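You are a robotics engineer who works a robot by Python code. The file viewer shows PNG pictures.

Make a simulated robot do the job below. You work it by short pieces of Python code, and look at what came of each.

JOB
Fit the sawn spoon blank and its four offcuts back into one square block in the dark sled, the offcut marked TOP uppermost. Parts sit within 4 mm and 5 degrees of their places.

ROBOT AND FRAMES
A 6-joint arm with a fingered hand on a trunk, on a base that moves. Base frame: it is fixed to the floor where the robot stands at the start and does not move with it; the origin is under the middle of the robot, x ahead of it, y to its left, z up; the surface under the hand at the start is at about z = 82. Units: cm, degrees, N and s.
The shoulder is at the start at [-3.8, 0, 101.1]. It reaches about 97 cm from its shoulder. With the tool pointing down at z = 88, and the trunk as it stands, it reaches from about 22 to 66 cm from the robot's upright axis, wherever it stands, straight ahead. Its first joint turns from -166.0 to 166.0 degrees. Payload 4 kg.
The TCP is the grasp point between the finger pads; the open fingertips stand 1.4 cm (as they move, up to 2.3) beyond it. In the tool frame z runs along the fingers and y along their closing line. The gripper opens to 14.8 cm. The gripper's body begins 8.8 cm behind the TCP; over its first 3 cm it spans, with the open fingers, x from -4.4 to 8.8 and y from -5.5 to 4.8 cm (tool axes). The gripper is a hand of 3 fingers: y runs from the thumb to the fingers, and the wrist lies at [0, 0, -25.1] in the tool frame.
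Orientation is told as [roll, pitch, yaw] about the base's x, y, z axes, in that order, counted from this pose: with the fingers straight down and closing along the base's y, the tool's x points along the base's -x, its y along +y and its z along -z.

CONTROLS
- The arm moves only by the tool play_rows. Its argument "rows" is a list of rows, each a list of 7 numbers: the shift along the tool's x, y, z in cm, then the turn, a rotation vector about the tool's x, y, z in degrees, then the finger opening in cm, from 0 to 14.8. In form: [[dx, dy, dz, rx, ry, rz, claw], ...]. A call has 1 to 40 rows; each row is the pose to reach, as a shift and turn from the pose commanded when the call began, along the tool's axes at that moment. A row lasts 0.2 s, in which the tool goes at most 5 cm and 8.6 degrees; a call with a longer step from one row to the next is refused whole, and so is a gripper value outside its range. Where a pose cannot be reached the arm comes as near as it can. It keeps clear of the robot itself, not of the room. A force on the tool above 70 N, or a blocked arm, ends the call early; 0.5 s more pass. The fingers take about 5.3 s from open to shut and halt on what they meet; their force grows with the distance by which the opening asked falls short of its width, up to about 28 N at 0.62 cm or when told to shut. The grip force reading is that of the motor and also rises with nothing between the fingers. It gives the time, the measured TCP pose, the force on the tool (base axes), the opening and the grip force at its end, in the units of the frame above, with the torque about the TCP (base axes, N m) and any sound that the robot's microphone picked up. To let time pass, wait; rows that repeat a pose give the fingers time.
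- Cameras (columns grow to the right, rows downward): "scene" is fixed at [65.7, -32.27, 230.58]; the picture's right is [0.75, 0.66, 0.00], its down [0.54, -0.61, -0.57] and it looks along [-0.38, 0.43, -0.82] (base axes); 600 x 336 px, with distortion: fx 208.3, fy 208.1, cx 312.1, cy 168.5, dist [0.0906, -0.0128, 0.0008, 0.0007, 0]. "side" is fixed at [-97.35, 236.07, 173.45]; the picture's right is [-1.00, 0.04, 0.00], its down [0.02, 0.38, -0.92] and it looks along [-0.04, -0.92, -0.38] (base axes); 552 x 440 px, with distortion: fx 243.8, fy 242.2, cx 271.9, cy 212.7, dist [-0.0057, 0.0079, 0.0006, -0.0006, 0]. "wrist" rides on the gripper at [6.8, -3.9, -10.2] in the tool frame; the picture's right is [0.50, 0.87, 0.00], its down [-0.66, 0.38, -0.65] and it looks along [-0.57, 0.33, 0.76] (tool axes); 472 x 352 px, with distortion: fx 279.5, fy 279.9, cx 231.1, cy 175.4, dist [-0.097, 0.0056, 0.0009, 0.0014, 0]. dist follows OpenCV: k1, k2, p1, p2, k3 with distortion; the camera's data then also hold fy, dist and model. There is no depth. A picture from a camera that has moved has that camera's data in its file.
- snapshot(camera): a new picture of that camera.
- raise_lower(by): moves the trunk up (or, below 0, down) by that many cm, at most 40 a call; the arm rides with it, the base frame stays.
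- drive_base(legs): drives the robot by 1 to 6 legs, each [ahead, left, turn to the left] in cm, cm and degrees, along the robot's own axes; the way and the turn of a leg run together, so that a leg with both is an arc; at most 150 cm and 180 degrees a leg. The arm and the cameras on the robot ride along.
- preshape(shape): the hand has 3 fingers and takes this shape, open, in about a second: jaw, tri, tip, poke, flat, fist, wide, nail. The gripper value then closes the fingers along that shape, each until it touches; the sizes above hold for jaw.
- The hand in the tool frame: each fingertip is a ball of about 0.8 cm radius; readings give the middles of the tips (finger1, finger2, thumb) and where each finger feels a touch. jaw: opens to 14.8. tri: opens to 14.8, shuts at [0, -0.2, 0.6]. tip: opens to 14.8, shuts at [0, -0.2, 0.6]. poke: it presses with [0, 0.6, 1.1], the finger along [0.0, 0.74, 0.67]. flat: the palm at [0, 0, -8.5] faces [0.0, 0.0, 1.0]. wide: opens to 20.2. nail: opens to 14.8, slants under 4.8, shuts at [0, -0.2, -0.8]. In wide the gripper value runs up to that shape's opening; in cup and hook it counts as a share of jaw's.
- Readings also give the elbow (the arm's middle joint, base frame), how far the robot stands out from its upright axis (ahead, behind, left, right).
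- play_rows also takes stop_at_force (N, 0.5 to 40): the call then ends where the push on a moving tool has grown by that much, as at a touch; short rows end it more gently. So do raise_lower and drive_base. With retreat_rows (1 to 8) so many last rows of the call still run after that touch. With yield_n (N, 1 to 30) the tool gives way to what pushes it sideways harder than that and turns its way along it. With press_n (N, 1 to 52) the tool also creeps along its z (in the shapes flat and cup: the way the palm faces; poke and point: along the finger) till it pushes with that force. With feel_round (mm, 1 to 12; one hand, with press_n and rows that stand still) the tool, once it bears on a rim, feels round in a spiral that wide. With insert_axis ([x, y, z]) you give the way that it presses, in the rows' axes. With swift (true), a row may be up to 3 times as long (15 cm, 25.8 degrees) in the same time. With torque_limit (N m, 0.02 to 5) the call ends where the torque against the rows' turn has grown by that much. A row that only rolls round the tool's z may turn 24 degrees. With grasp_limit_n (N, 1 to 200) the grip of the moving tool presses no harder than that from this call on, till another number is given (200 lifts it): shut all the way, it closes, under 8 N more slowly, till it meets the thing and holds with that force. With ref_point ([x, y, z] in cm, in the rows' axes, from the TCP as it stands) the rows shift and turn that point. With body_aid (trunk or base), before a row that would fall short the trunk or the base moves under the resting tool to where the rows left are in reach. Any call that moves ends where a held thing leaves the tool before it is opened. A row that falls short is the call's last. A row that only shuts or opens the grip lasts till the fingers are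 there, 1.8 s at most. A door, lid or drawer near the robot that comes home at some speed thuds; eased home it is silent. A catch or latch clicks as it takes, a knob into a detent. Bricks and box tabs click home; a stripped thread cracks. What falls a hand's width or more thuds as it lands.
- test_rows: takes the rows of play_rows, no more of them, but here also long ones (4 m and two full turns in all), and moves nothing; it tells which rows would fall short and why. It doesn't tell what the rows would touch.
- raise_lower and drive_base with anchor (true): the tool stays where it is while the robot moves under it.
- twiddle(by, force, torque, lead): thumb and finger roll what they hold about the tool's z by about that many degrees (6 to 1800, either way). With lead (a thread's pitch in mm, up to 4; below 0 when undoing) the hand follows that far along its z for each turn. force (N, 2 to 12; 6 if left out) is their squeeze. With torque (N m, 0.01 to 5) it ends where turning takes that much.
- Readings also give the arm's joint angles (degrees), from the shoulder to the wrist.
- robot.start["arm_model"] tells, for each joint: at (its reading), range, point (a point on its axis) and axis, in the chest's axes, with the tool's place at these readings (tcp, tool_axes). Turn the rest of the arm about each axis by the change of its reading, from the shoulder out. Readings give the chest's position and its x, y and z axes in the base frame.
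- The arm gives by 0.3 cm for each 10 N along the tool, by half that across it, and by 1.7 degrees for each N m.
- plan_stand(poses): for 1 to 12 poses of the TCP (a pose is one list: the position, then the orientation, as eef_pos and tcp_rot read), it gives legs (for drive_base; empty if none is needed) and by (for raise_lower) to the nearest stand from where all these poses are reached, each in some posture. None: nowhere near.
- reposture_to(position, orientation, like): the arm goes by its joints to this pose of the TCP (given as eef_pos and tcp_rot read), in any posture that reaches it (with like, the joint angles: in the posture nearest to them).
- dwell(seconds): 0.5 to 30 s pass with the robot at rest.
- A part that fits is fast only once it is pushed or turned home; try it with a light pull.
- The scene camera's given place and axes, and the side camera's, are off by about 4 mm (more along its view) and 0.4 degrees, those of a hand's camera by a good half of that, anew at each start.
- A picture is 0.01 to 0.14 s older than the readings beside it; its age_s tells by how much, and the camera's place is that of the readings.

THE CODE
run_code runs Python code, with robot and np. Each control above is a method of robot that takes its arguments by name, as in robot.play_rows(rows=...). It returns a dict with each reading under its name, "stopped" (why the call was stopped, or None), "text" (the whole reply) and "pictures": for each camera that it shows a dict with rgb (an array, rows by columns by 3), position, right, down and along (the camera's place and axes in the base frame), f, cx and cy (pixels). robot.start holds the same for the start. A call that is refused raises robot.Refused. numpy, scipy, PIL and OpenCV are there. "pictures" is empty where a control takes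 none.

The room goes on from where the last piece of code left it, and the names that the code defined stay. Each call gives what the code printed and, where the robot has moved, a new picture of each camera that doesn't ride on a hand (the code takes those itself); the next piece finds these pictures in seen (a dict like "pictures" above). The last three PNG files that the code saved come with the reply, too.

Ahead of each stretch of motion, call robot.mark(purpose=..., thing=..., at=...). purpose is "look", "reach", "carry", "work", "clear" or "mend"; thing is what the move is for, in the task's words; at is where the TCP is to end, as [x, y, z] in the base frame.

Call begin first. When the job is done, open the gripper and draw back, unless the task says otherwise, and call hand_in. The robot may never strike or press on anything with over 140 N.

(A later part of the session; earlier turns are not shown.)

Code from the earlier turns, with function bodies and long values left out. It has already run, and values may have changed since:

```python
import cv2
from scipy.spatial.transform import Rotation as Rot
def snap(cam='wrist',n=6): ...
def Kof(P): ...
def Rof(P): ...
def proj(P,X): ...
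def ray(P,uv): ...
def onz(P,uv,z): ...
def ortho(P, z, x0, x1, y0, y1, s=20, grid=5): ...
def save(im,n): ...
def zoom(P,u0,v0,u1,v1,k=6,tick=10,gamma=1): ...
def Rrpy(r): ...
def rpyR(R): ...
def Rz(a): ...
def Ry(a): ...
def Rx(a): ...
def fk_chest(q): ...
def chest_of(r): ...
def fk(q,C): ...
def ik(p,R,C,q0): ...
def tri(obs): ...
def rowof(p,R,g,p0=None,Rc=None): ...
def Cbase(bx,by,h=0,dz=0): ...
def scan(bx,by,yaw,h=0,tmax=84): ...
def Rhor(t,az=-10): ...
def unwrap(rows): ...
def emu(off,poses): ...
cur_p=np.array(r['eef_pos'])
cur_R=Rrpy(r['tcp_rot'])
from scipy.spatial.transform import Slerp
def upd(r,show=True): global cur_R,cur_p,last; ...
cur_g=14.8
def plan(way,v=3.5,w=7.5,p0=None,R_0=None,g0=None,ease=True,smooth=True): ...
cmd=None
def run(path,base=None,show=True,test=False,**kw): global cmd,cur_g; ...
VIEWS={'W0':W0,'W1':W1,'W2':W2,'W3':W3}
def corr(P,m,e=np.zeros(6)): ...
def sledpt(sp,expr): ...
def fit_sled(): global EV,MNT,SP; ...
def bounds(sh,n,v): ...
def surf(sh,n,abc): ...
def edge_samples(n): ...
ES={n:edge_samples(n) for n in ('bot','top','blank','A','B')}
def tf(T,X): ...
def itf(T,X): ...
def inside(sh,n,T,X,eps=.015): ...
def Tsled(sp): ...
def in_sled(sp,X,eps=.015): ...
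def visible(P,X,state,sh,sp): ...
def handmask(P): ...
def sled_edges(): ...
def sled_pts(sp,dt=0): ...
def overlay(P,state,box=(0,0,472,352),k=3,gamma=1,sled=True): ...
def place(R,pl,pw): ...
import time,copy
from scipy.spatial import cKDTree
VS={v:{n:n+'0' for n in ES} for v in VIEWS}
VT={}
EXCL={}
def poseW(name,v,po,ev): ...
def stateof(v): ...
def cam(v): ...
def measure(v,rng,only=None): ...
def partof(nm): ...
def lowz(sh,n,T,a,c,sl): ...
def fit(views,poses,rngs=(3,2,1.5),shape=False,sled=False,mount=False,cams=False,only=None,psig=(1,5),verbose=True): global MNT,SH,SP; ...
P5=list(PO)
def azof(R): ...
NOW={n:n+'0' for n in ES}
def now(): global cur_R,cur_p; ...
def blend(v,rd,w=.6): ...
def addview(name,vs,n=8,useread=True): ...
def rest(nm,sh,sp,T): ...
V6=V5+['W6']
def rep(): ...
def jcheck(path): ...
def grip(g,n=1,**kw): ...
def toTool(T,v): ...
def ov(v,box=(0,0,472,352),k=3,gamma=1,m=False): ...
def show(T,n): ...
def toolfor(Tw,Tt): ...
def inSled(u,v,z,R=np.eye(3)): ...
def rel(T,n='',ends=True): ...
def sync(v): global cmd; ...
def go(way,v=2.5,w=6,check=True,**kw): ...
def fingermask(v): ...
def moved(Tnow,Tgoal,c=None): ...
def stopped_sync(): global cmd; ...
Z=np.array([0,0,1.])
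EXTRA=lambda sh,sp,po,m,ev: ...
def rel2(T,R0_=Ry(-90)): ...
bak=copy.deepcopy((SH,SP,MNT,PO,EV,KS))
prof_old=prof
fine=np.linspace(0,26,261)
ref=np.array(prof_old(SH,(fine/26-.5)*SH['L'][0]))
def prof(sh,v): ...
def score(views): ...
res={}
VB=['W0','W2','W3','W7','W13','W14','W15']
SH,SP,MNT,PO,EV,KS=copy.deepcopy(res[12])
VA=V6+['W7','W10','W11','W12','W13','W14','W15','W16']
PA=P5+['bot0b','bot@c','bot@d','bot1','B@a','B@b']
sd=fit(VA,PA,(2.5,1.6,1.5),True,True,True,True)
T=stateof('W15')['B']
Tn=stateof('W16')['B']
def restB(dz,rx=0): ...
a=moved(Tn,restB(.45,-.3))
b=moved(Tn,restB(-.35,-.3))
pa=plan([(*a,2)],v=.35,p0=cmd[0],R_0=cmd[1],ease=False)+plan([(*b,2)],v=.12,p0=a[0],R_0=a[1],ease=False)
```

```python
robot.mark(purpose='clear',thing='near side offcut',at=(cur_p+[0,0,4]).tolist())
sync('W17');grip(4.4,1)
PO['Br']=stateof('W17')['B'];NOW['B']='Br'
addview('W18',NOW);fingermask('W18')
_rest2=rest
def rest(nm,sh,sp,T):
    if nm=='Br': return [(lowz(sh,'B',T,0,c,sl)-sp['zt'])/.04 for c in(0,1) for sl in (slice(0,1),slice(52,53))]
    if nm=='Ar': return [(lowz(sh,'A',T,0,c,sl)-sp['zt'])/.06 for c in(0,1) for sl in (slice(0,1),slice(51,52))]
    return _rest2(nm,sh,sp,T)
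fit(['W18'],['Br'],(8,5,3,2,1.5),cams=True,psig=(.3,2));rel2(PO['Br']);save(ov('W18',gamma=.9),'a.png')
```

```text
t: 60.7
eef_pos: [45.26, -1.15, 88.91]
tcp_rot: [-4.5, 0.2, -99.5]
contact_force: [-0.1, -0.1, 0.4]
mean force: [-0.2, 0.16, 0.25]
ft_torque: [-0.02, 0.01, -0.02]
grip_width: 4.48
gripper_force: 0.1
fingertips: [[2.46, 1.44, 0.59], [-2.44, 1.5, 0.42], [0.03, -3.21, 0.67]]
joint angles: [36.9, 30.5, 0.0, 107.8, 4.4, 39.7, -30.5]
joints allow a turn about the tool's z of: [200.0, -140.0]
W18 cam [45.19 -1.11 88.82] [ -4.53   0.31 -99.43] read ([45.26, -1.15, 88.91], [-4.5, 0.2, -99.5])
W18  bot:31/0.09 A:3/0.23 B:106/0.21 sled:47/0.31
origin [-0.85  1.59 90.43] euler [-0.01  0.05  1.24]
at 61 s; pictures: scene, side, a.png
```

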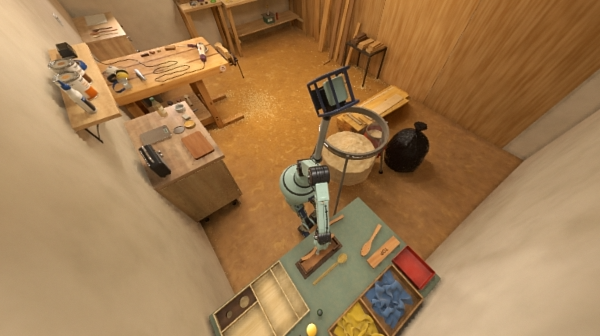

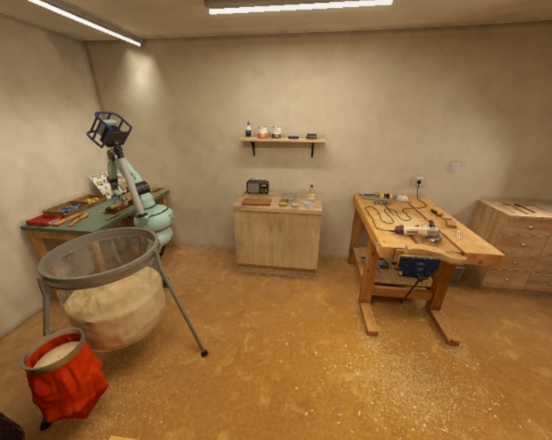

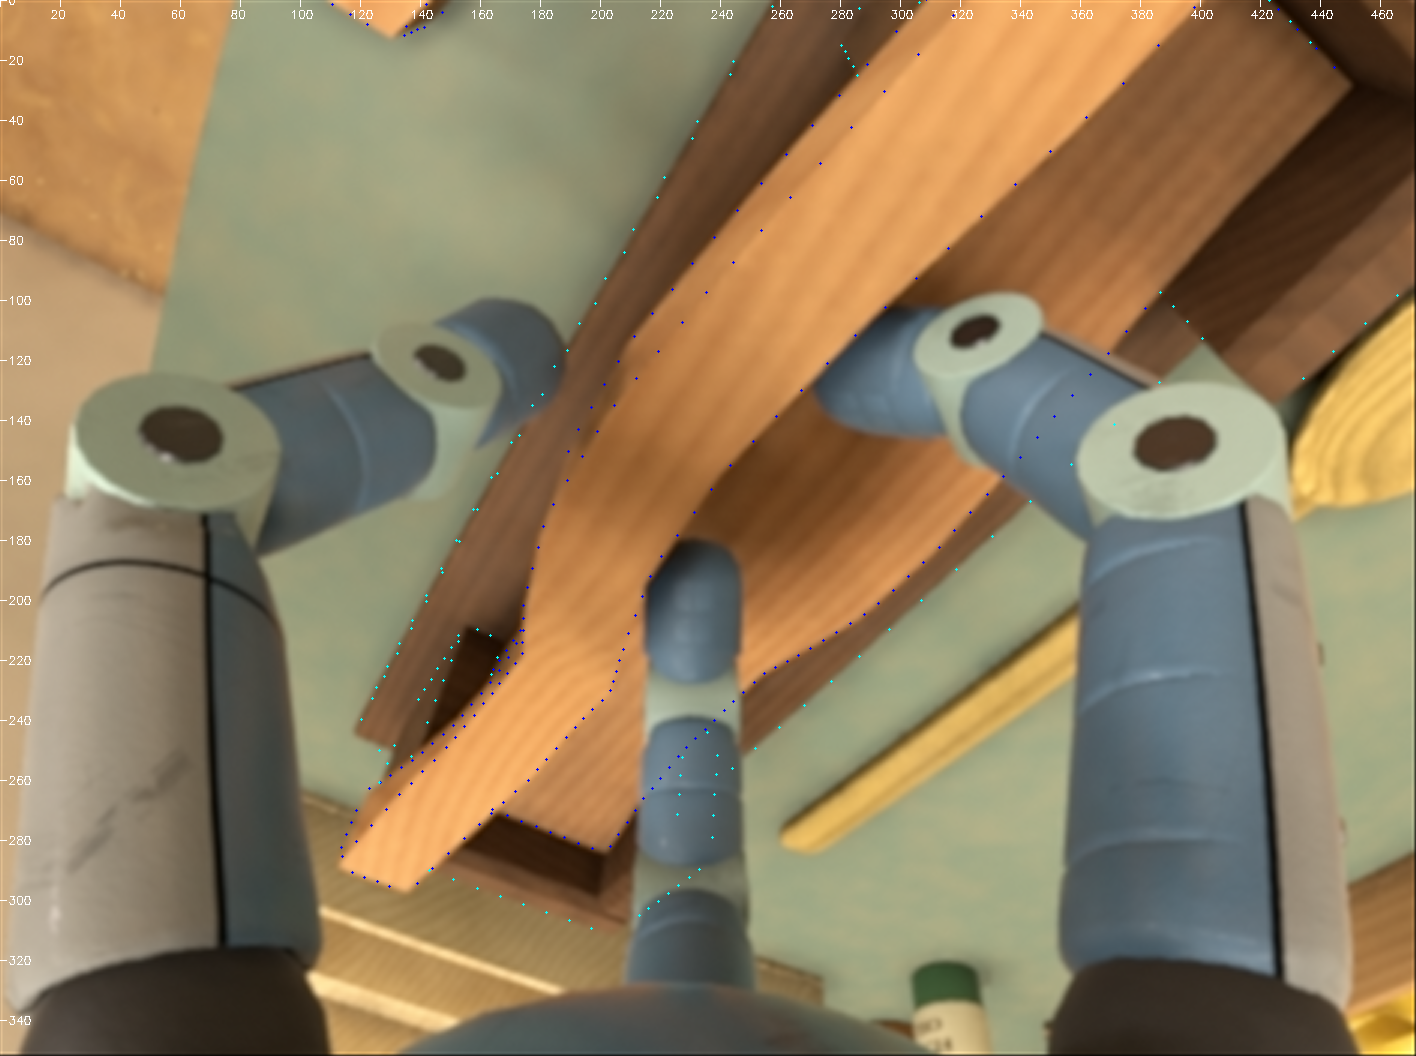

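```python
p,R=VT['W18'];P=cam('W18')
for uv in ([60.3,145],[60,124],[60,168],[146.5,120.5],[145,107],[150,136]):
    d=R.T@ray(P,uv)[0];o=R.T@(P['position']-p);print(uv,o+d*(0.95-o[0])/d[0])
def hand_spheres(g):
    rho=g/2+.8;S=[]
    for a in (30,150,-90):
        d=np.array([np.cos(np.radians(a)),np.sin(np.radians(a)),0])
        ch=[(d*(rho+.3)+[0,0,.55],.9),(d*(rho+1.9-.19*rho)+[0,0,-.6],1.0),(d*(4.1+.45*rho)+[0,0,-3.6],1.2),(d*3.2+[0,0,-9],1.3)]
        for (a1,r1),(a2,r2) in zip(ch[:-1],ch[1:]):
            for t in np.linspace(0,1,5): S.append([*(a1+(a2-a1)*t),r1+(r2-r1)*t])
    for a in range(0,360,30):
        for z in (-9.8,-12): S.append([3.8*np.cos(np.radians(a)),3.8*np.sin(np.radians(a)),z,1.0])
    S+=[[0,0,-16,4.2],[0,0,-20,4.2],[0,0,-25.1,6],[6.8,-3.9,-10.2,2]]
    return np.array(S)
def cloud(skip=()):
    g=np.array([[a,b,c] for a in np.linspace(0,1,7) for b in np.linspace(0,1,80) for c in np.linspace(0,1,6) if a in(0,1) or c in(0,1) or b in (0,1)])
    C={n:tf(PO[nm],surf(SH,n,g)) for n,nm in NOW.items() if '@' not in nm and n not in skip}
    G=np.stack(np.meshgrid(np.arange(-5.4,5.41,.2),np.arange(-16,16.01,.25),np.r_[SP['zb']-.02:SP['zt']:.25,SP['zt']-.02],indexing='ij'),-1).reshape(-1,3);G=tf(Tsled(SP),G)
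    C['sled']=G[in_sled(SP,G,0)]
    return {n:cKDTree(c) for n,c in C.items()}
def clear(path,skip=(),held=None):
    K=cloud(skip);out={n:[] for n in list(K)+['table']}
    if held: out.update({'held-'+n:[] for n in list(K)+['table']})
    for p,R,g in path:
        S=hand_spheres(g);X=S[:,:3]@R.T+p
        for n in K: out[n].append((K[n].query(X)[0]-S[:,3]).min())
        u=itf(Tsled(SP),X)[:,0];out['table'].append((np.hypot(np.maximum(X[:,2]-82,0),np.maximum(-14.8-u,0))-S[:,3]).min())
        if held:
            X=tf(PO[held],surf(SH,partof(held),ES[partof(held)][0]))@R.T+p
            for n in K: out['held-'+n].append(K[n].query(X)[0].min())
            out['held-table'].append(X[:,2].min()-82)
    for n in out: print(n,'min %.2f at %d'%(min(out[n]),np.argmin(out[n])),'end %.2f'%out[n][-1])
    return out
def sidegrip(n,T,v,tau,dtop):
    u0,u1,w0,w1=bounds(SH,n,np.array(v));c=tf(T,np.array([(u0+u1)/2,v,w1-dtop]))
    R=Rhor(90-tau,azof(T[1]));return c-R@np.array([0,-.58,.5]),R
pH,RH=sidegrip('B',PO['Br'],1.2,7,.78);print(pH,rpyR(RH),itf(Tsled(SP),pH))
clear([(pH-RH[:,2]*d,RH,4.4) for d in np.linspace(4,0,9)])
def swing(p0,R_0,p1,R1,q0g,q1g,g,k=.4,up=2,n=8):
    C=chest_of(last);q0,_=ik(p0,R_0,C,q0g);q1,_=ik(p1,R1,C,q1g);W=[]
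    for t in np.linspace(0,1,n+1)[1:]:
        p,R,_=fk(q0+(q1-q0)*t,C);R=Rot.from_matrix(R).as_matrix();l=p0+(p1-p0)*t
        pp=l+k*(p-l);pp[2]=l[2]+up*np.sin(np.pi*t);W.append((pp,R,g))
    W[-1]=(p1,R1,g);return W
pu=cmd[0]-cmd[1][:,2]*4.5;pre=pH-RH[:,2]*4+[0,0,2.2]
way=[(pu,cmd[1],4.4)]+swing(pu,cmd[1],pre,RH,last['joint angles'],[70,55,0,145,115,100,-15],4.4,k=.5,up=2)
pa=plan(way,v=1.6,w=7,p0=cmd[0],R_0=cmd[1]);Q=jcheck(pa);print(Q[::3].round());o=clear(pa[4:]);print(run(pa+[(pH,RH,4.4)],base=cmd,test=True))
```

```text
[60.3, 145] [ 0.95 -5.77 -4.29]
[60, 124] [ 0.95 -6.14 -3.51]
[60, 168] [ 0.95 -5.43 -5.04]
[146.5, 120.5] [ 0.95 -4.   -1.53]
[145, 107] [ 0.95 -4.26 -0.74]
[150, 136] [ 0.95 -3.68 -2.29]
[43.76 -1.06 88.05] [-83.    0.   80.6] [-4.69  2.7  88.05]
bot min 0.82 at 8 end 0.82
top min 29.53 at 8 end 29.53
blank min 25.56 at 8 end 25.56
A min 0.58 at 6 end 0.75
B min 0.23 at 7 end 0.28
sled min 1.63 at 8 end 1.63
table min 2.47 at 8 end 2.47
joints min [ 37.  26.   0. 103.   4.  40. -30.] max [ 68.  58.   0. 142. 120. 101. -11.] step [1.7 1.7 0.  2.9 6.3 4.9 1.7] rows 30
[[ 37.  30.   0. 108.   4.  40. -30.]
 [ 37.  26.   0. 107.   4.  45. -30.]
 [ 41.  28.   0. 103.  13.  57. -28.]
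 [ 46.  31.   0. 103.  24.  68. -23.]
 [ 51.  35.   0. 104.  35.  76. -18.]
 [ 56.  39.   0. 108.  46.  80. -15.]
 [ 60.  43.   0. 113.  59.  83. -12.]
 [ 64.  47.   0. 120.  73.  85. -12.]
 [ 67.  51.   0. 128.  89.  89. -13.]
 [ 68.  55.   0. 136. 106.  94. -16.]
 [ 68.  58.   0. 142. 120. 101. -16.]]
bot min 4.78 at 22 end 5.60
top min 27.59 at 0 end 33.26
blank min 23.81 at 0 end 28.99
A min 3.22 at 25 end 3.22
B min 0.26 at 21 end 2.73
sled min 3.62 at 22 end 4.78
table min 5.27 at 25 end 5.27
every row is in reach
at 61 s; pictures: scene, side
```

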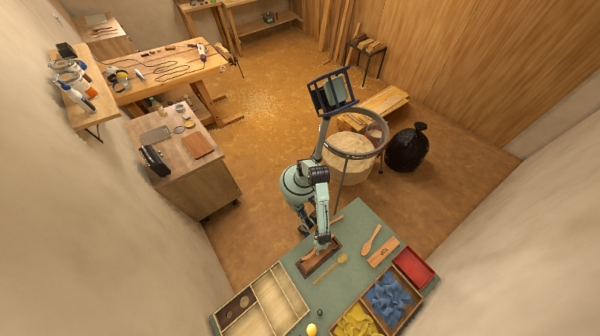

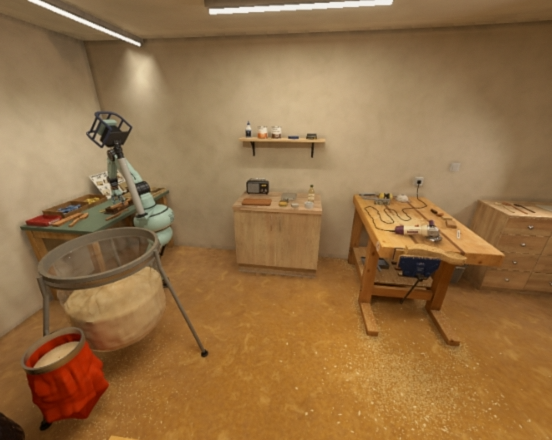

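```python
def hand_spheres(g):
    rho=g/2+.8;S=[]
    for a in (30,150,-90):
        d=np.array([np.cos(np.radians(a)),np.sin(np.radians(a)),0])
        ch=[(d*(rho+.25)+[0,0,.55],.85),(d*(rho+1.3-.14*rho)+[0,0,-1.5],.95),(d*(4.35+.45*rho)+[0,0,-4.3],1.2),(d*3.2+[0,0,-9],1.3)]
        for (a1,r1),(a2,r2) in zip(ch[:-1],ch[1:]):
            for t in np.linspace(0,1,5): S.append([*(a1+(a2-a1)*t),r1+(r2-r1)*t])
    for a in range(0,360,30):
        for z in (-9.8,-12): S.append([3.8*np.cos(np.radians(a)),3.8*np.sin(np.radians(a)),z,1.0])
    S+=[[0,0,-16,4.2],[0,0,-20,4.2],[0,0,-25.1,6],[6.8,-3.9,-10.2,2]]
    return np.array(S)
def fingermask(v):
    P=cam(v);p,R=VT[v];polys=[];sp=Rot.random(60,random_state=0).apply([1,0,0])
    for t,a in zip(VIEWS[v]['tips'],(30,150,-90)):
        d=np.array([np.cos(np.radians(a)),np.sin(np.radians(a)),0]);rho=t[:2]@d[:2]
        ch=[(t+.2*d,.85),(t+d*(1.3-.14*rho)+[0,0,-2.05],1.1),(d*(4.35+.45*rho)+[0,0,-4.3],1.2)]
        for (a1,r1),(a2,r2) in zip(ch[:-1],ch[1:]):
            uv=proj(P,np.r_[a1+r1*sp,a2+r2*sp]@R.T+p);polys.append(cv2.convexHull(uv.astype(np.int32)).reshape(-1,2))
        uv=np.r_[proj(P,(ch[-1][0]+ch[-1][1]*sp)@R.T+p),{30:[[340,352],[345,310],[472,352],[455,320]],150:[[205,352],[260,352]],-90:[[115,352],[112,305],[0,352],[0,260]]}[a]]
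        polys.append(cv2.convexHull(uv.astype(np.int32)).reshape(-1,2))
    EXCL[v]=polys
U=Rz(SP['yaw'])[:,0];V=Rz(SP['yaw'])[:,1]
def swingpath(pH,RH,g,back=4.2,hi=1.6):
    pu=cmd[0]-cmd[1][:,2]*4.5;pre=pH-RH[:,2]*back+[0,0,hi]
    W=swing(pu,cmd[1],pre,RH,last['joint angles'],[70,55,0,145,115,100,-15],g,k=.5,up=2.5)
    W=[(p-U*2.8*np.sin(np.pi*((i+1)/8)**1.6)+Z*1.0*np.sin(np.pi*((i+1)/8)**2),R,g) for i,(p,R,g) in enumerate(W)]
    up=[(cmd[0]-cmd[1][:,2]*d,cmd[1],cur_g) for d in (.4,1.1,2.1,3.3,4.5)]
    return up+plan(W,v=1.8,w=7,p0=pu,R_0=cmd[1])
pa=swingpath(pH,RH,4.8);Q=jcheck(pa);o=clear(pa[4:]);print(run(pa+[(pH,RH,4.8)],base=cmd,test=True))
clear([(pH-RH[:,2]*d,RH,4.8) for d in np.linspace(3,0,9)]);
```

```text
joints min [ 37.  26.   0. 104.   4.  40. -30.] max [ 71.  59.   0. 142. 120. 102. -13.] step [1.9 1.8 0.  2.5 7.2 4.6 1.5] rows 32
bot min 5.51 at 26 end 5.52
top min 27.21 at 0 end 33.35
blank min 23.50 at 0 end 29.05
A min 2.80 at 27 end 2.80
B min 1.94 at 24 end 3.00
sled min 4.69 at 26 end 4.78
table min 4.61 at 27 end 4.61
every row is in reach
bot min 0.85 at 8 end 0.85
top min 29.52 at 8 end 29.52
blank min 25.53 at 8 end 25.53
A min 0.40 at 8 end 0.40
B min 0.36 at 7 end 0.40
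sled min 2.00 at 8 end 2.00
table min 2.47 at 8 end 2.47
at 61 s; pictures: scene, side
```

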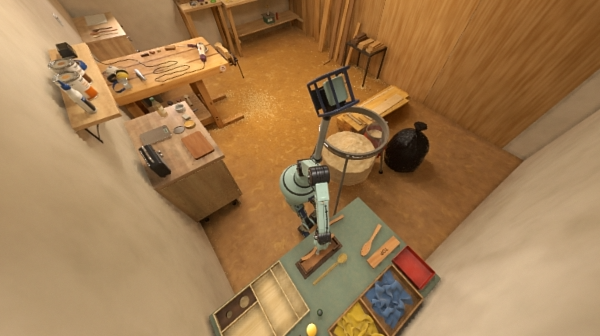

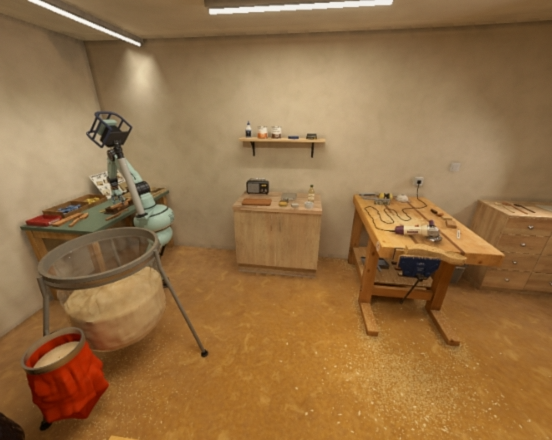

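```python
def run(path,base=None,show=True,test=False,**kw):
    global cur_g,cmd
    p0,Rc=(cur_p,cur_R) if base is None else base
    if test:
        k=max(1,int(np.ceil(len(path)/40))); sub=path[::-1][::k][::-1]
        return robot.test_rows(rows=unwrap([rowof(p,R,g,p0,Rc) for p,R,g in sub]))['text'].split('\n')[0]
    i=0
    while i<len(path):
        ch=path[i:i+40]
        r=robot.play_rows(rows=unwrap([rowof(p,R,g,p0,Rc) for p,R,g in ch]),**kw)
        i+=len(ch); p0,Rc,cur_g=ch[-1]; cmd=(np.array(p0),Rc)
        if r['stopped']: cmd=None; print('STOPPED',r['stopped']); break
    upd(r,show); return r
robot.mark(purpose='reach',thing='near side offcut',at=pH.tolist())
run(pa,base=cmd);print(cmd[0],rpyR(cmd[1]))
addview('W19',NOW);fingermask('W19');save(ov('W19',gamma=.8),'a.png')
D=snap('side',4);save(zoom(D,70,150,190,250,10),'b.png')
```

```text
t: 67.6
eef_pos: [39.81, -0.22, 90.07]
tcp_rot: [-82.8, -0.1, 80.7]
contact_force: [0.5, -0.2, 0.2]
ft_torque: [0.02, -0.01, -0.02]
grip_width: 4.79
gripper_force: 0.1
fingertips: [[2.71, 1.59, 0.56], [-2.82, 1.54, 0.64], [-0.03, -3.17, 0.55]]
joint angles: [67.8, 59.2, 0.0, 141.7, 120.0, 101.4, -16.6]
joints allow a turn about the tool's z of: [180.0, -150.0]
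[39.65 -0.38 90.16] [-83.    0.   80.6]
W19 cam [39.64 -0.48 90.14] [-82.9   -0.1   80.61] read ([39.81, -0.22, 90.07], [-82.8, -0.1, 80.7])
at 68 s; pictures: scene, side, a.png, b.png
```

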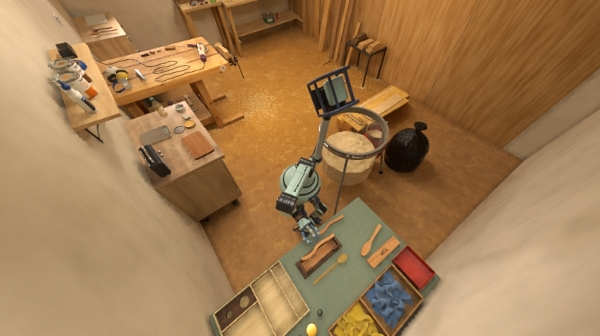

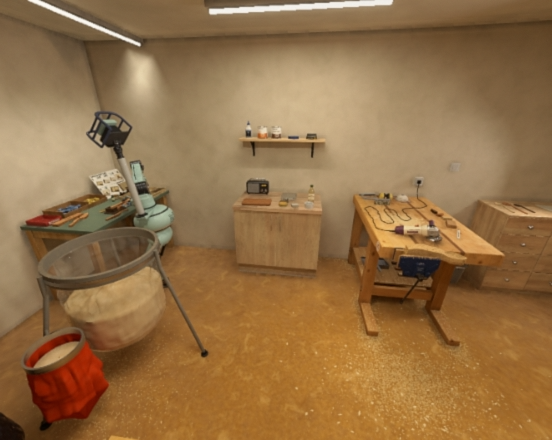

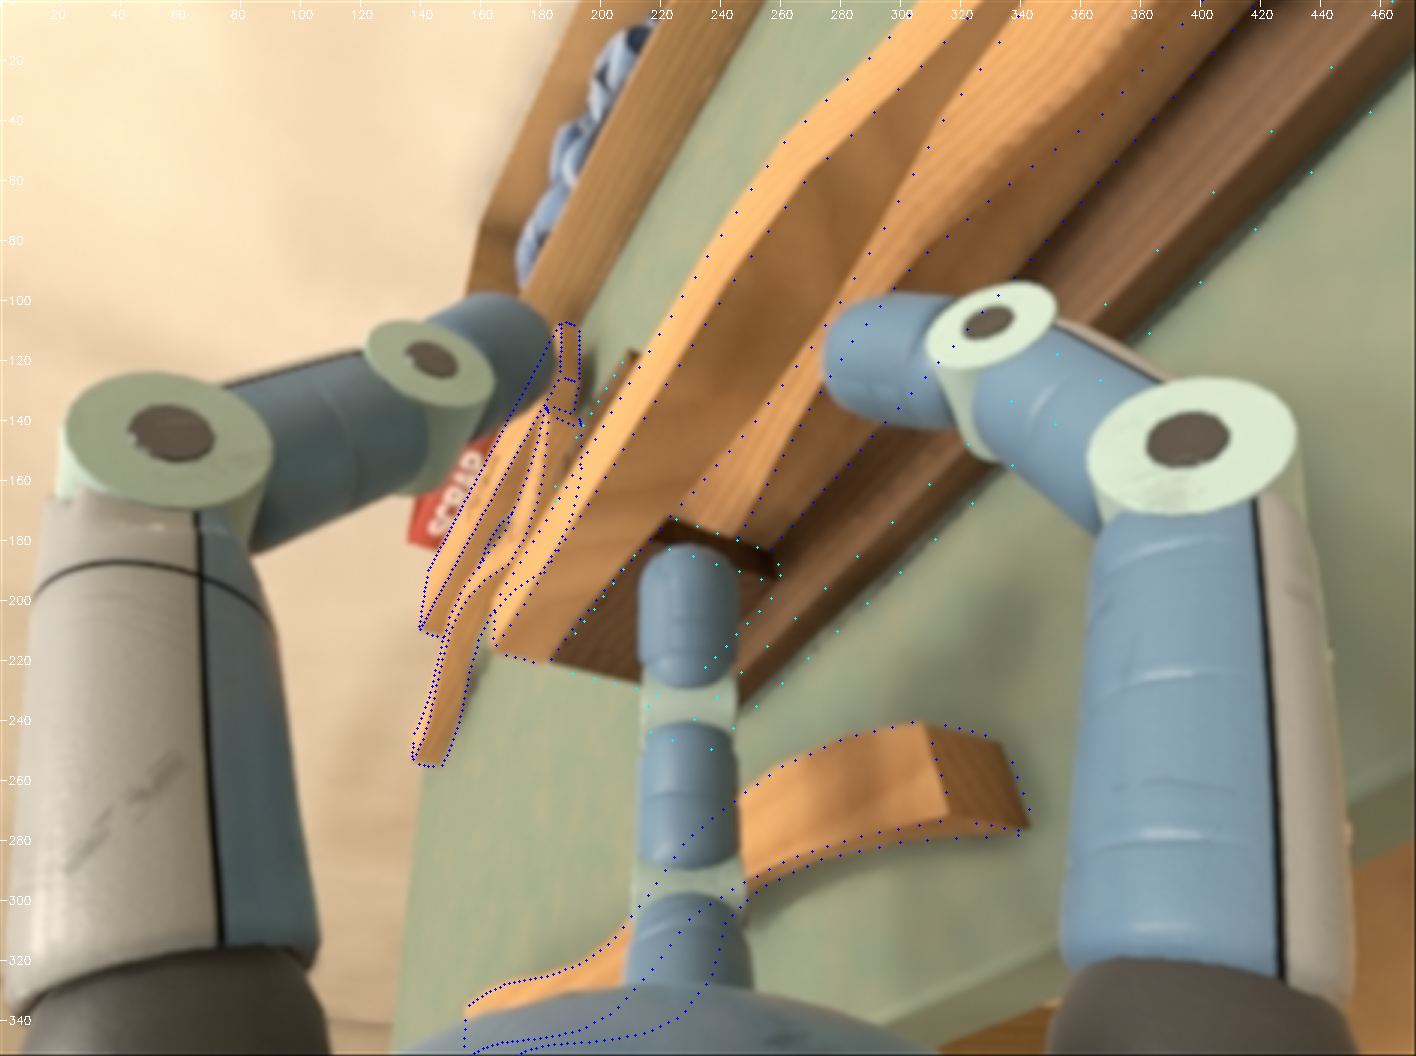

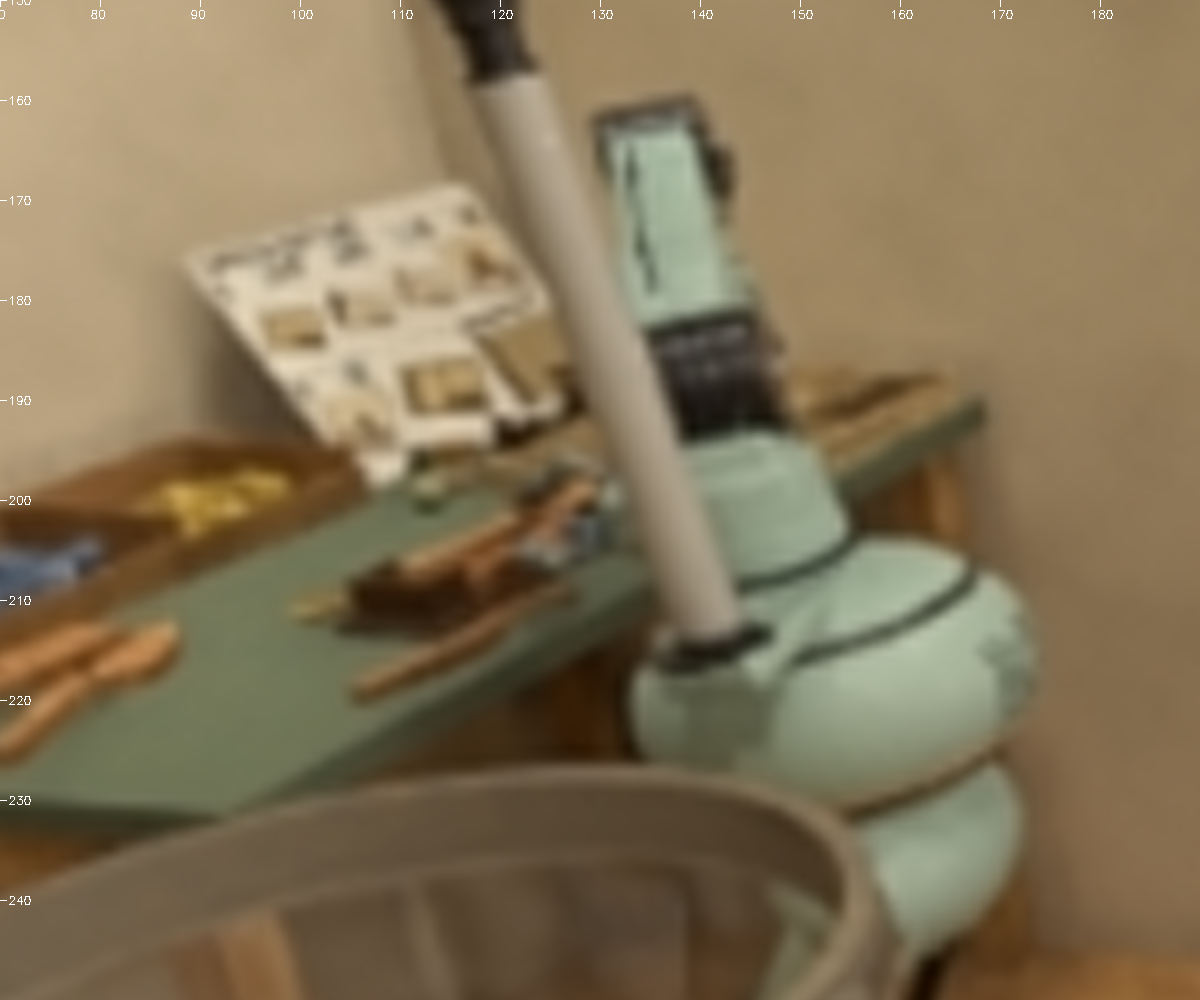

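```python
fit(['W19'],[],(5,3),cams=True,verbose=False)
VA=V6+['W7','W11','W12','W13','W14','W15','W18','W19'];PA=P5+['bot0b','bot@d','bot1','B@a','Br']
sd=fit(VA,PA,(2.5,1.6),True,True,True,True,verbose=False);rep();rel(PO['bot1']);rel2(PO['Br']);print(EV['W19'])
pH,RH=sidegrip('B',PO['Br'],1.2,7,.78);print(pH)
go([(pH-RH[:,2]*2.6,RH,4.8),(pH,RH,4.8)],v=.45,stop_at_force=3);stopped_sync();print(cmd[0])
addview('W20',NOW);fingermask('W20');fit(['W20'],[],(5,3,2),cams=True);print(EV['W20']);save(ov('W20',gamma=.8),'a.png')
```

```text
{'L': array([26.03]), 'W': array([5.82]), 'H': array([5.37]), 'k': array([0.09]), 'lo': array([2.25, 1.49, 1.04, 0.97, 1.  , 1.69, 2.22, 2.23, 1.95, 1.55, 1.14, 0.93, 0.93]), 'T': array([1.92, 2.07, 2.08, 1.95, 1.92, 1.91, 1.85, 1.83, 1.83, 1.87, 1.92, 1.93, 1.91]), 'p': array([0.7 , 1.8 , 2.19, 2.24, 1.83, 1.  , 0.72, 0.73, 0.83, 0.97, 1.12, 1.2 , 1.16])}
{'cx': 47.88, 'cy': -4.58, 'yaw': -10.66, 'z0': 82.01, 'zb': 83.38, 'zt': 87.55, 'bw': 5.43, 'bl': 15.99, 'iw': 3.03, 'il': 13.13, 't': 1.15, 'vc': 8.5, 'c': 0.18, 'ch': 0.36}
[0.07 0.08 0.02 0.1  0.02 0.18]
 in sled: origin [ 0.15 -0.07  0.02] euler [-0.    0.01 -0.11]
origin [-0.82  1.67 90.49] euler [-0.05 -0.19  1.22]
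[ 0.01 -0.02 -0.02  0.04  0.01 -0.06]
[43.79 -0.98 88.1 ]
joints min [ 60.  59.   0. 137. 120. 101. -17.] max [ 68.  62.   0. 142. 128. 103. -12.] step [0.8 0.6 0.  0.6 0.9 0.4 0.7] rows 12
t: 70.4
eef_pos: [43.93, -1.01, 88.07]
tcp_rot: [-82.8, -0.1, 80.7]
contact_force: [-0.2, -0.2, -0.3]
ft_torque: [0.0, 0.02, 0.02]
grip_width: 4.79
gripper_force: 0.0
fingertips: [[2.71, 1.59, 0.56], [-2.82, 1.54, 0.64], [-0.03, -3.17, 0.55]]
joint angles: [59.9, 60.8, 0.0, 136.7, 128.2, 101.6, -12.3]
joints allow a turn about the tool's z of: [180.0, -160.0]
[43.79 -0.98 88.1 ]
W20 cam [43.85 -1.02 88.09] [-82.91  -0.12  80.62] read ([43.93, -1.01, 88.07], [-82.8, -0.1, 80.7])
W20  bot:34/0.12 top:63/0.08 blank:32/0.17 A:13/0.32 B:70/0.27 sled:27/0.97
[-0.03  0.09  0.01  0.01 -0.02 -0.09]
at 70 s; pictures: scene, side, a.png
```

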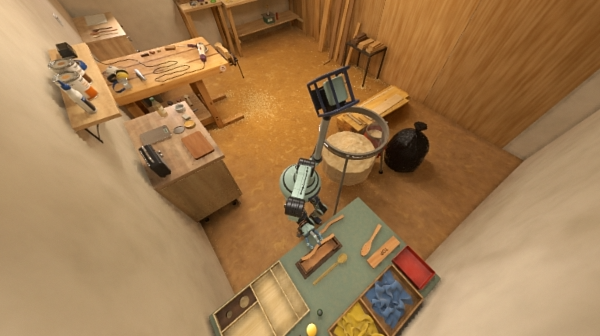

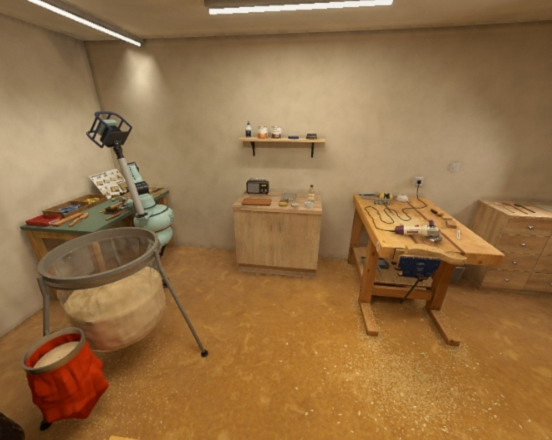

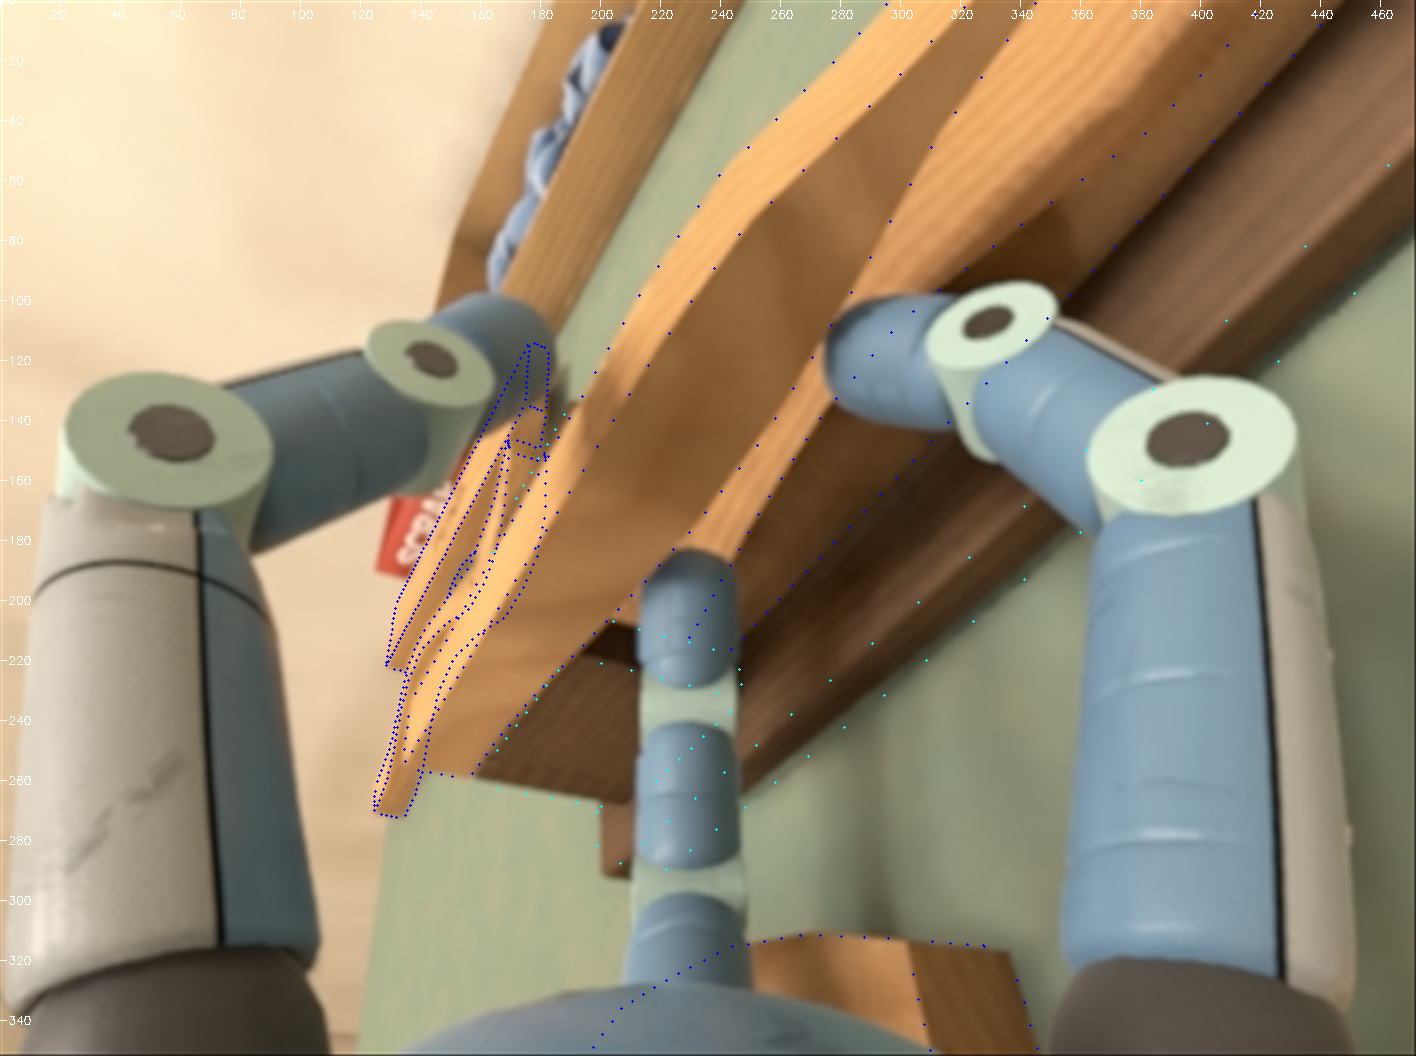

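```python
grip(2.1,1)
addview('W21',NOW);fingermask('W21');EV['W21']=EV['W20'].copy()
PO['B@d']=toTool(PO['Br'],'W21');NOW['B']='B@d';VS['W21']=dict(NOW)
fit(['W21'],['B@d'],(8,5,3,2,1.5),only=['B'],psig=(.3,3));rel2(stateof('W21')['B']);save(ov('W21',gamma=.8),'a.png')
```

```text
t: 71.5
eef_pos: [43.97, -1.01, 88.1]
tcp_rot: [-82.8, 0.0, 80.7]
contact_force: [0.4, -0.1, 1.6]
mean force: [0.28, -0.3, 0.59]
ft_torque: [0.01, -0.03, -0.01]
grip_width: 2.98
gripper_force: 12.0
fingertips: [[0.85, 0.94, 0.09], [-0.88, 0.84, 0.06], [0.01, -2.3, 0.44]]
touch: [[0.9, 0.36, 0.12], [-0.89, 0.27, 0.14], [0.01, -1.75, 0.57]]
joint angles: [59.9, 60.8, 0.0, 136.7, 128.2, 101.7, -12.2]
joints allow a turn about the tool's z of: [180.0, -160.0]
W21 cam [43.87 -1.02 88.13] [-82.98  -0.1   80.62] read ([43.97, -1.01, 88.1], [-82.8, 0.0, 80.7])
W21  B:59/0.26
origin [-0.76  1.7  90.24] euler [0.5  7.08 2.01]
at 71 s; pictures: scene, side, a.png
```

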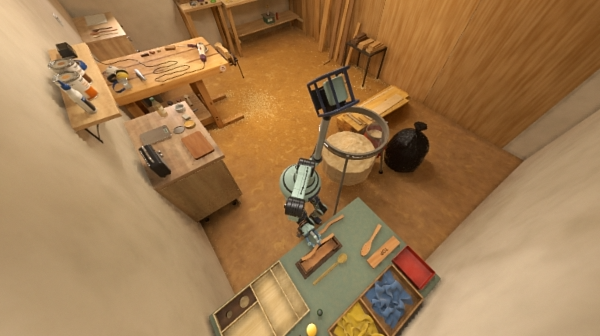

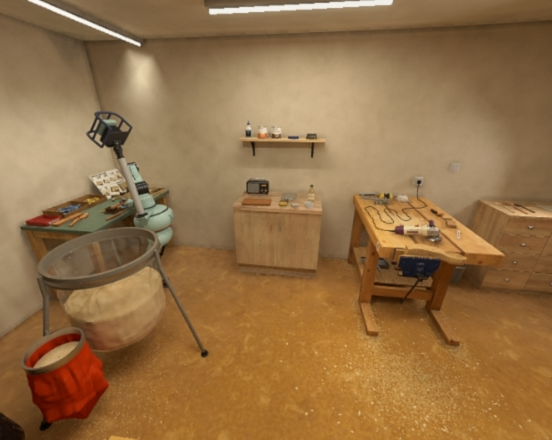

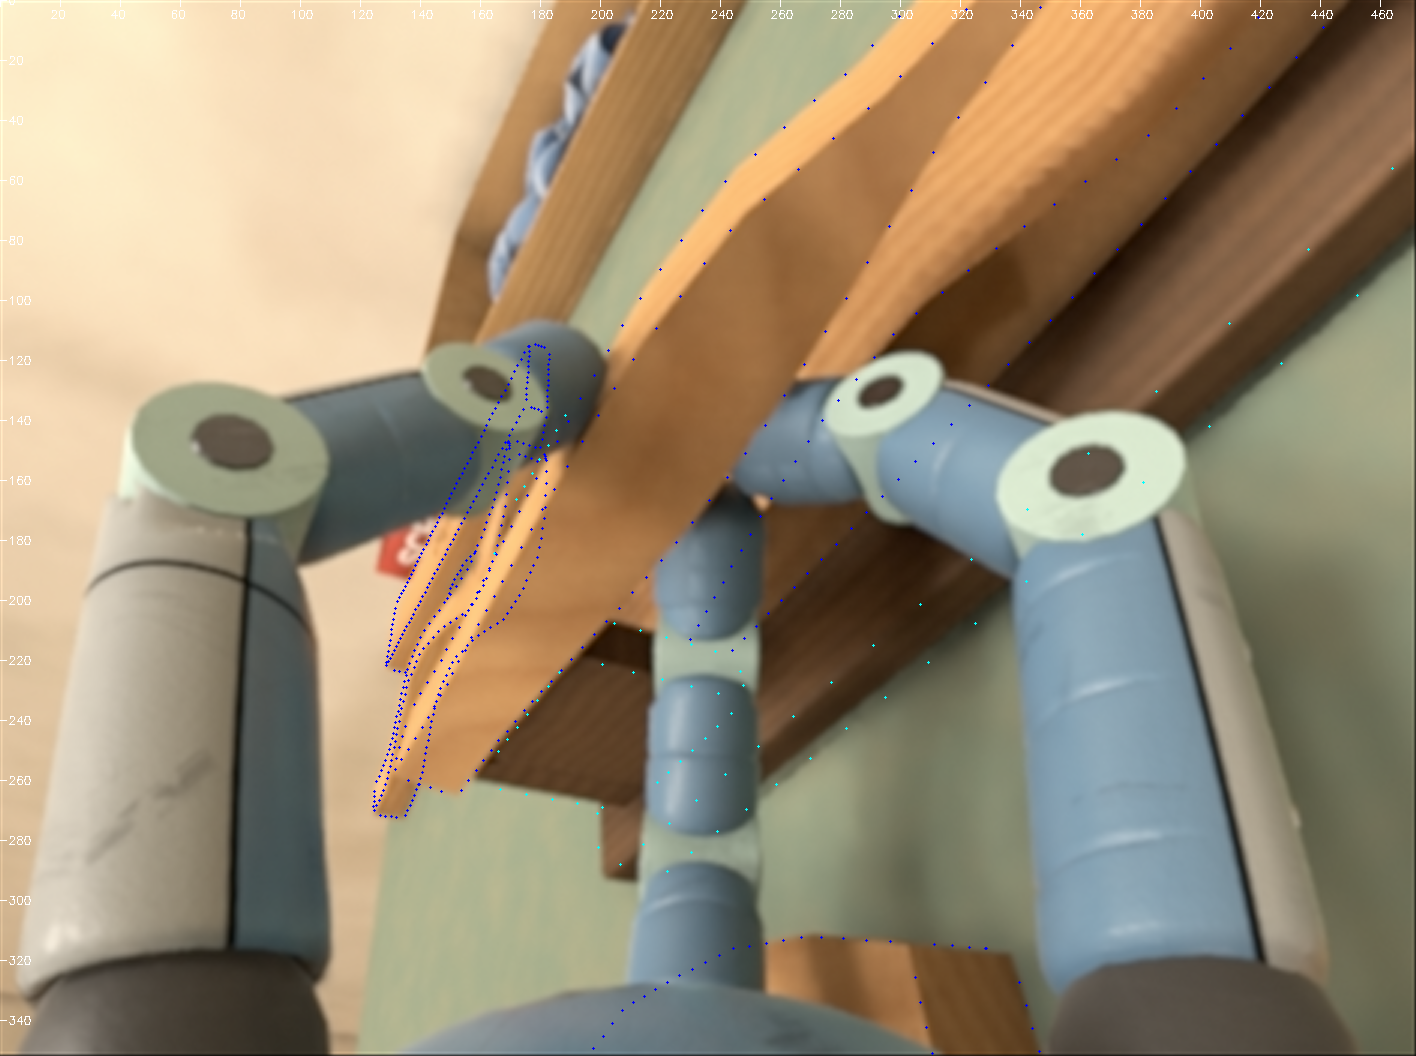

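```python
show(PO['B@d'],'B@d')
p1,R1=toolfor(inSled(.3,0,87.6),PO['B@d']);print(p1,rpyR(R1))
def rollpath(p1,R1,g):
    sl=Slerp([0,1],Rot.from_matrix([cmd[1],R1]));p0=cmd[0]
    W=[(p0+[0,0,2.0],sl(.06).as_matrix(),g),((p0+p1)/2*[1,1,0]+[0,0,p1[2]+1.3],sl(.5).as_matrix(),g),(p1+[0,0,1.],sl(.93).as_matrix(),g),(p1,R1,g)]
    return plan(W,v=.7,w=5.5,p0=cmd[0],R_0=cmd[1])
pa=rollpath(p1,R1,2.1);Q=jcheck(pa);o=clear(pa[2:],held='B@d');t=run(pa,base=cmd,test=True);print(t)
if t.startswith('every') and min(o['held-sled'][2:])>.6:
    robot.mark(purpose='carry',thing='near side offcut',at=(p1-[.35,0,4.2]).tolist())
    run(pa,base=cmd);print(cmd[0],rpyR(cmd[1]))
    PO['B@e']=PO['B@d'];NOW['B']='B@e'
    addview('W22',NOW);fingermask('W22')
    sd=fit(['W22'],['B@e'],(6,4,3,2,1.5),cams=True,psig=(.2,2));rel(stateof('W22')['B']);show(PO['B@e'],'B@e');print([round(float(sd[('B@e',i)]),2) for i in range(6)],EV['W22']);save(ov('W22',gamma=.8),'a.png')
```

```text
B@d centre [ 1.28 -0.58  1.02] origin [ 1.27 -2.58  3.51] euler [-179.42    0.05  -89.6 ]
[45.87 -2.89 91.1 ] [ 0.06  0.58 79.73]
joints min [ 39.  20.   0. 108.   7.  20. -12.] max [ 60.  61.   0. 144. 131. 102. 146.] step [ 2.   6.1  0.   4.6 25.   9.8 26.4] rows 18
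bot min 2.59 at 0 end 4.10
top min 28.37 at 15 end 28.37
blank min 25.25 at 15 end 25.25
A min 2.77 at 0 end 8.92
sled min 3.34 at 0 end 5.56
table min 4.90 at 0 end 7.69
held-bot min 3.56 at 0 end 3.99
held-top min 24.29 at 11 end 24.35
held-blank min 19.68 at 15 end 19.68
held-A min 7.11 at 0 end 7.97
held-sled min 1.11 at 15 end 1.11
held-table min 6.53 at 15 end 6.53
every row is in reach
t: 75.5
eef_pos: [45.98, -2.95, 91.04]
tcp_rot: [0.3, 0.9, 79.9]
contact_force: [0.4, 0.2, -0.7]
ft_torque: [0.03, 0.04, -0.01]
grip_width: 2.71
gripper_force: 11.9
fingertips: [[1.05, 0.77, 0.32], [-1.06, 0.78, 0.26], [0.01, -2.44, 0.64]]
touch: [[1.08, 0.13, 0.37], [-1.04, 0.16, 0.28], [-0.05, -1.9, 0.62]]
joint angles: [38.8, 27.8, 0.0, 108.0, 6.4, 38.1, 147.0]
joints allow a turn about the tool's z of: [20.0, -320.0]
[45.87 -2.89 91.1 ] [ 0.06  0.58 79.73]
W22 cam [46.03 -2.89 91.19] [ 0.22  1.06 79.85] read ([45.98, -2.95, 91.04], [0.3, 0.9, 79.9])
W22  bot:22/0.16 A:81/0.25 B:91/0.24 sled:21/0.92
 in sled: origin [ 0.5  -0.07  4.14] euler [-0.02  0.7   0.23]
B@e centre [ 1.35 -0.67  1.1 ] origin [ 1.32 -2.65  3.62] euler [-179.1    -0.44  -89.71]
[0.04, 0.02, 0.06, 0.28, 0.32, 0.13] [ 0.   -0.01  0.02 -0.04  0.01  0.01]
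at 76 s; pictures: scene, side, a.png
```

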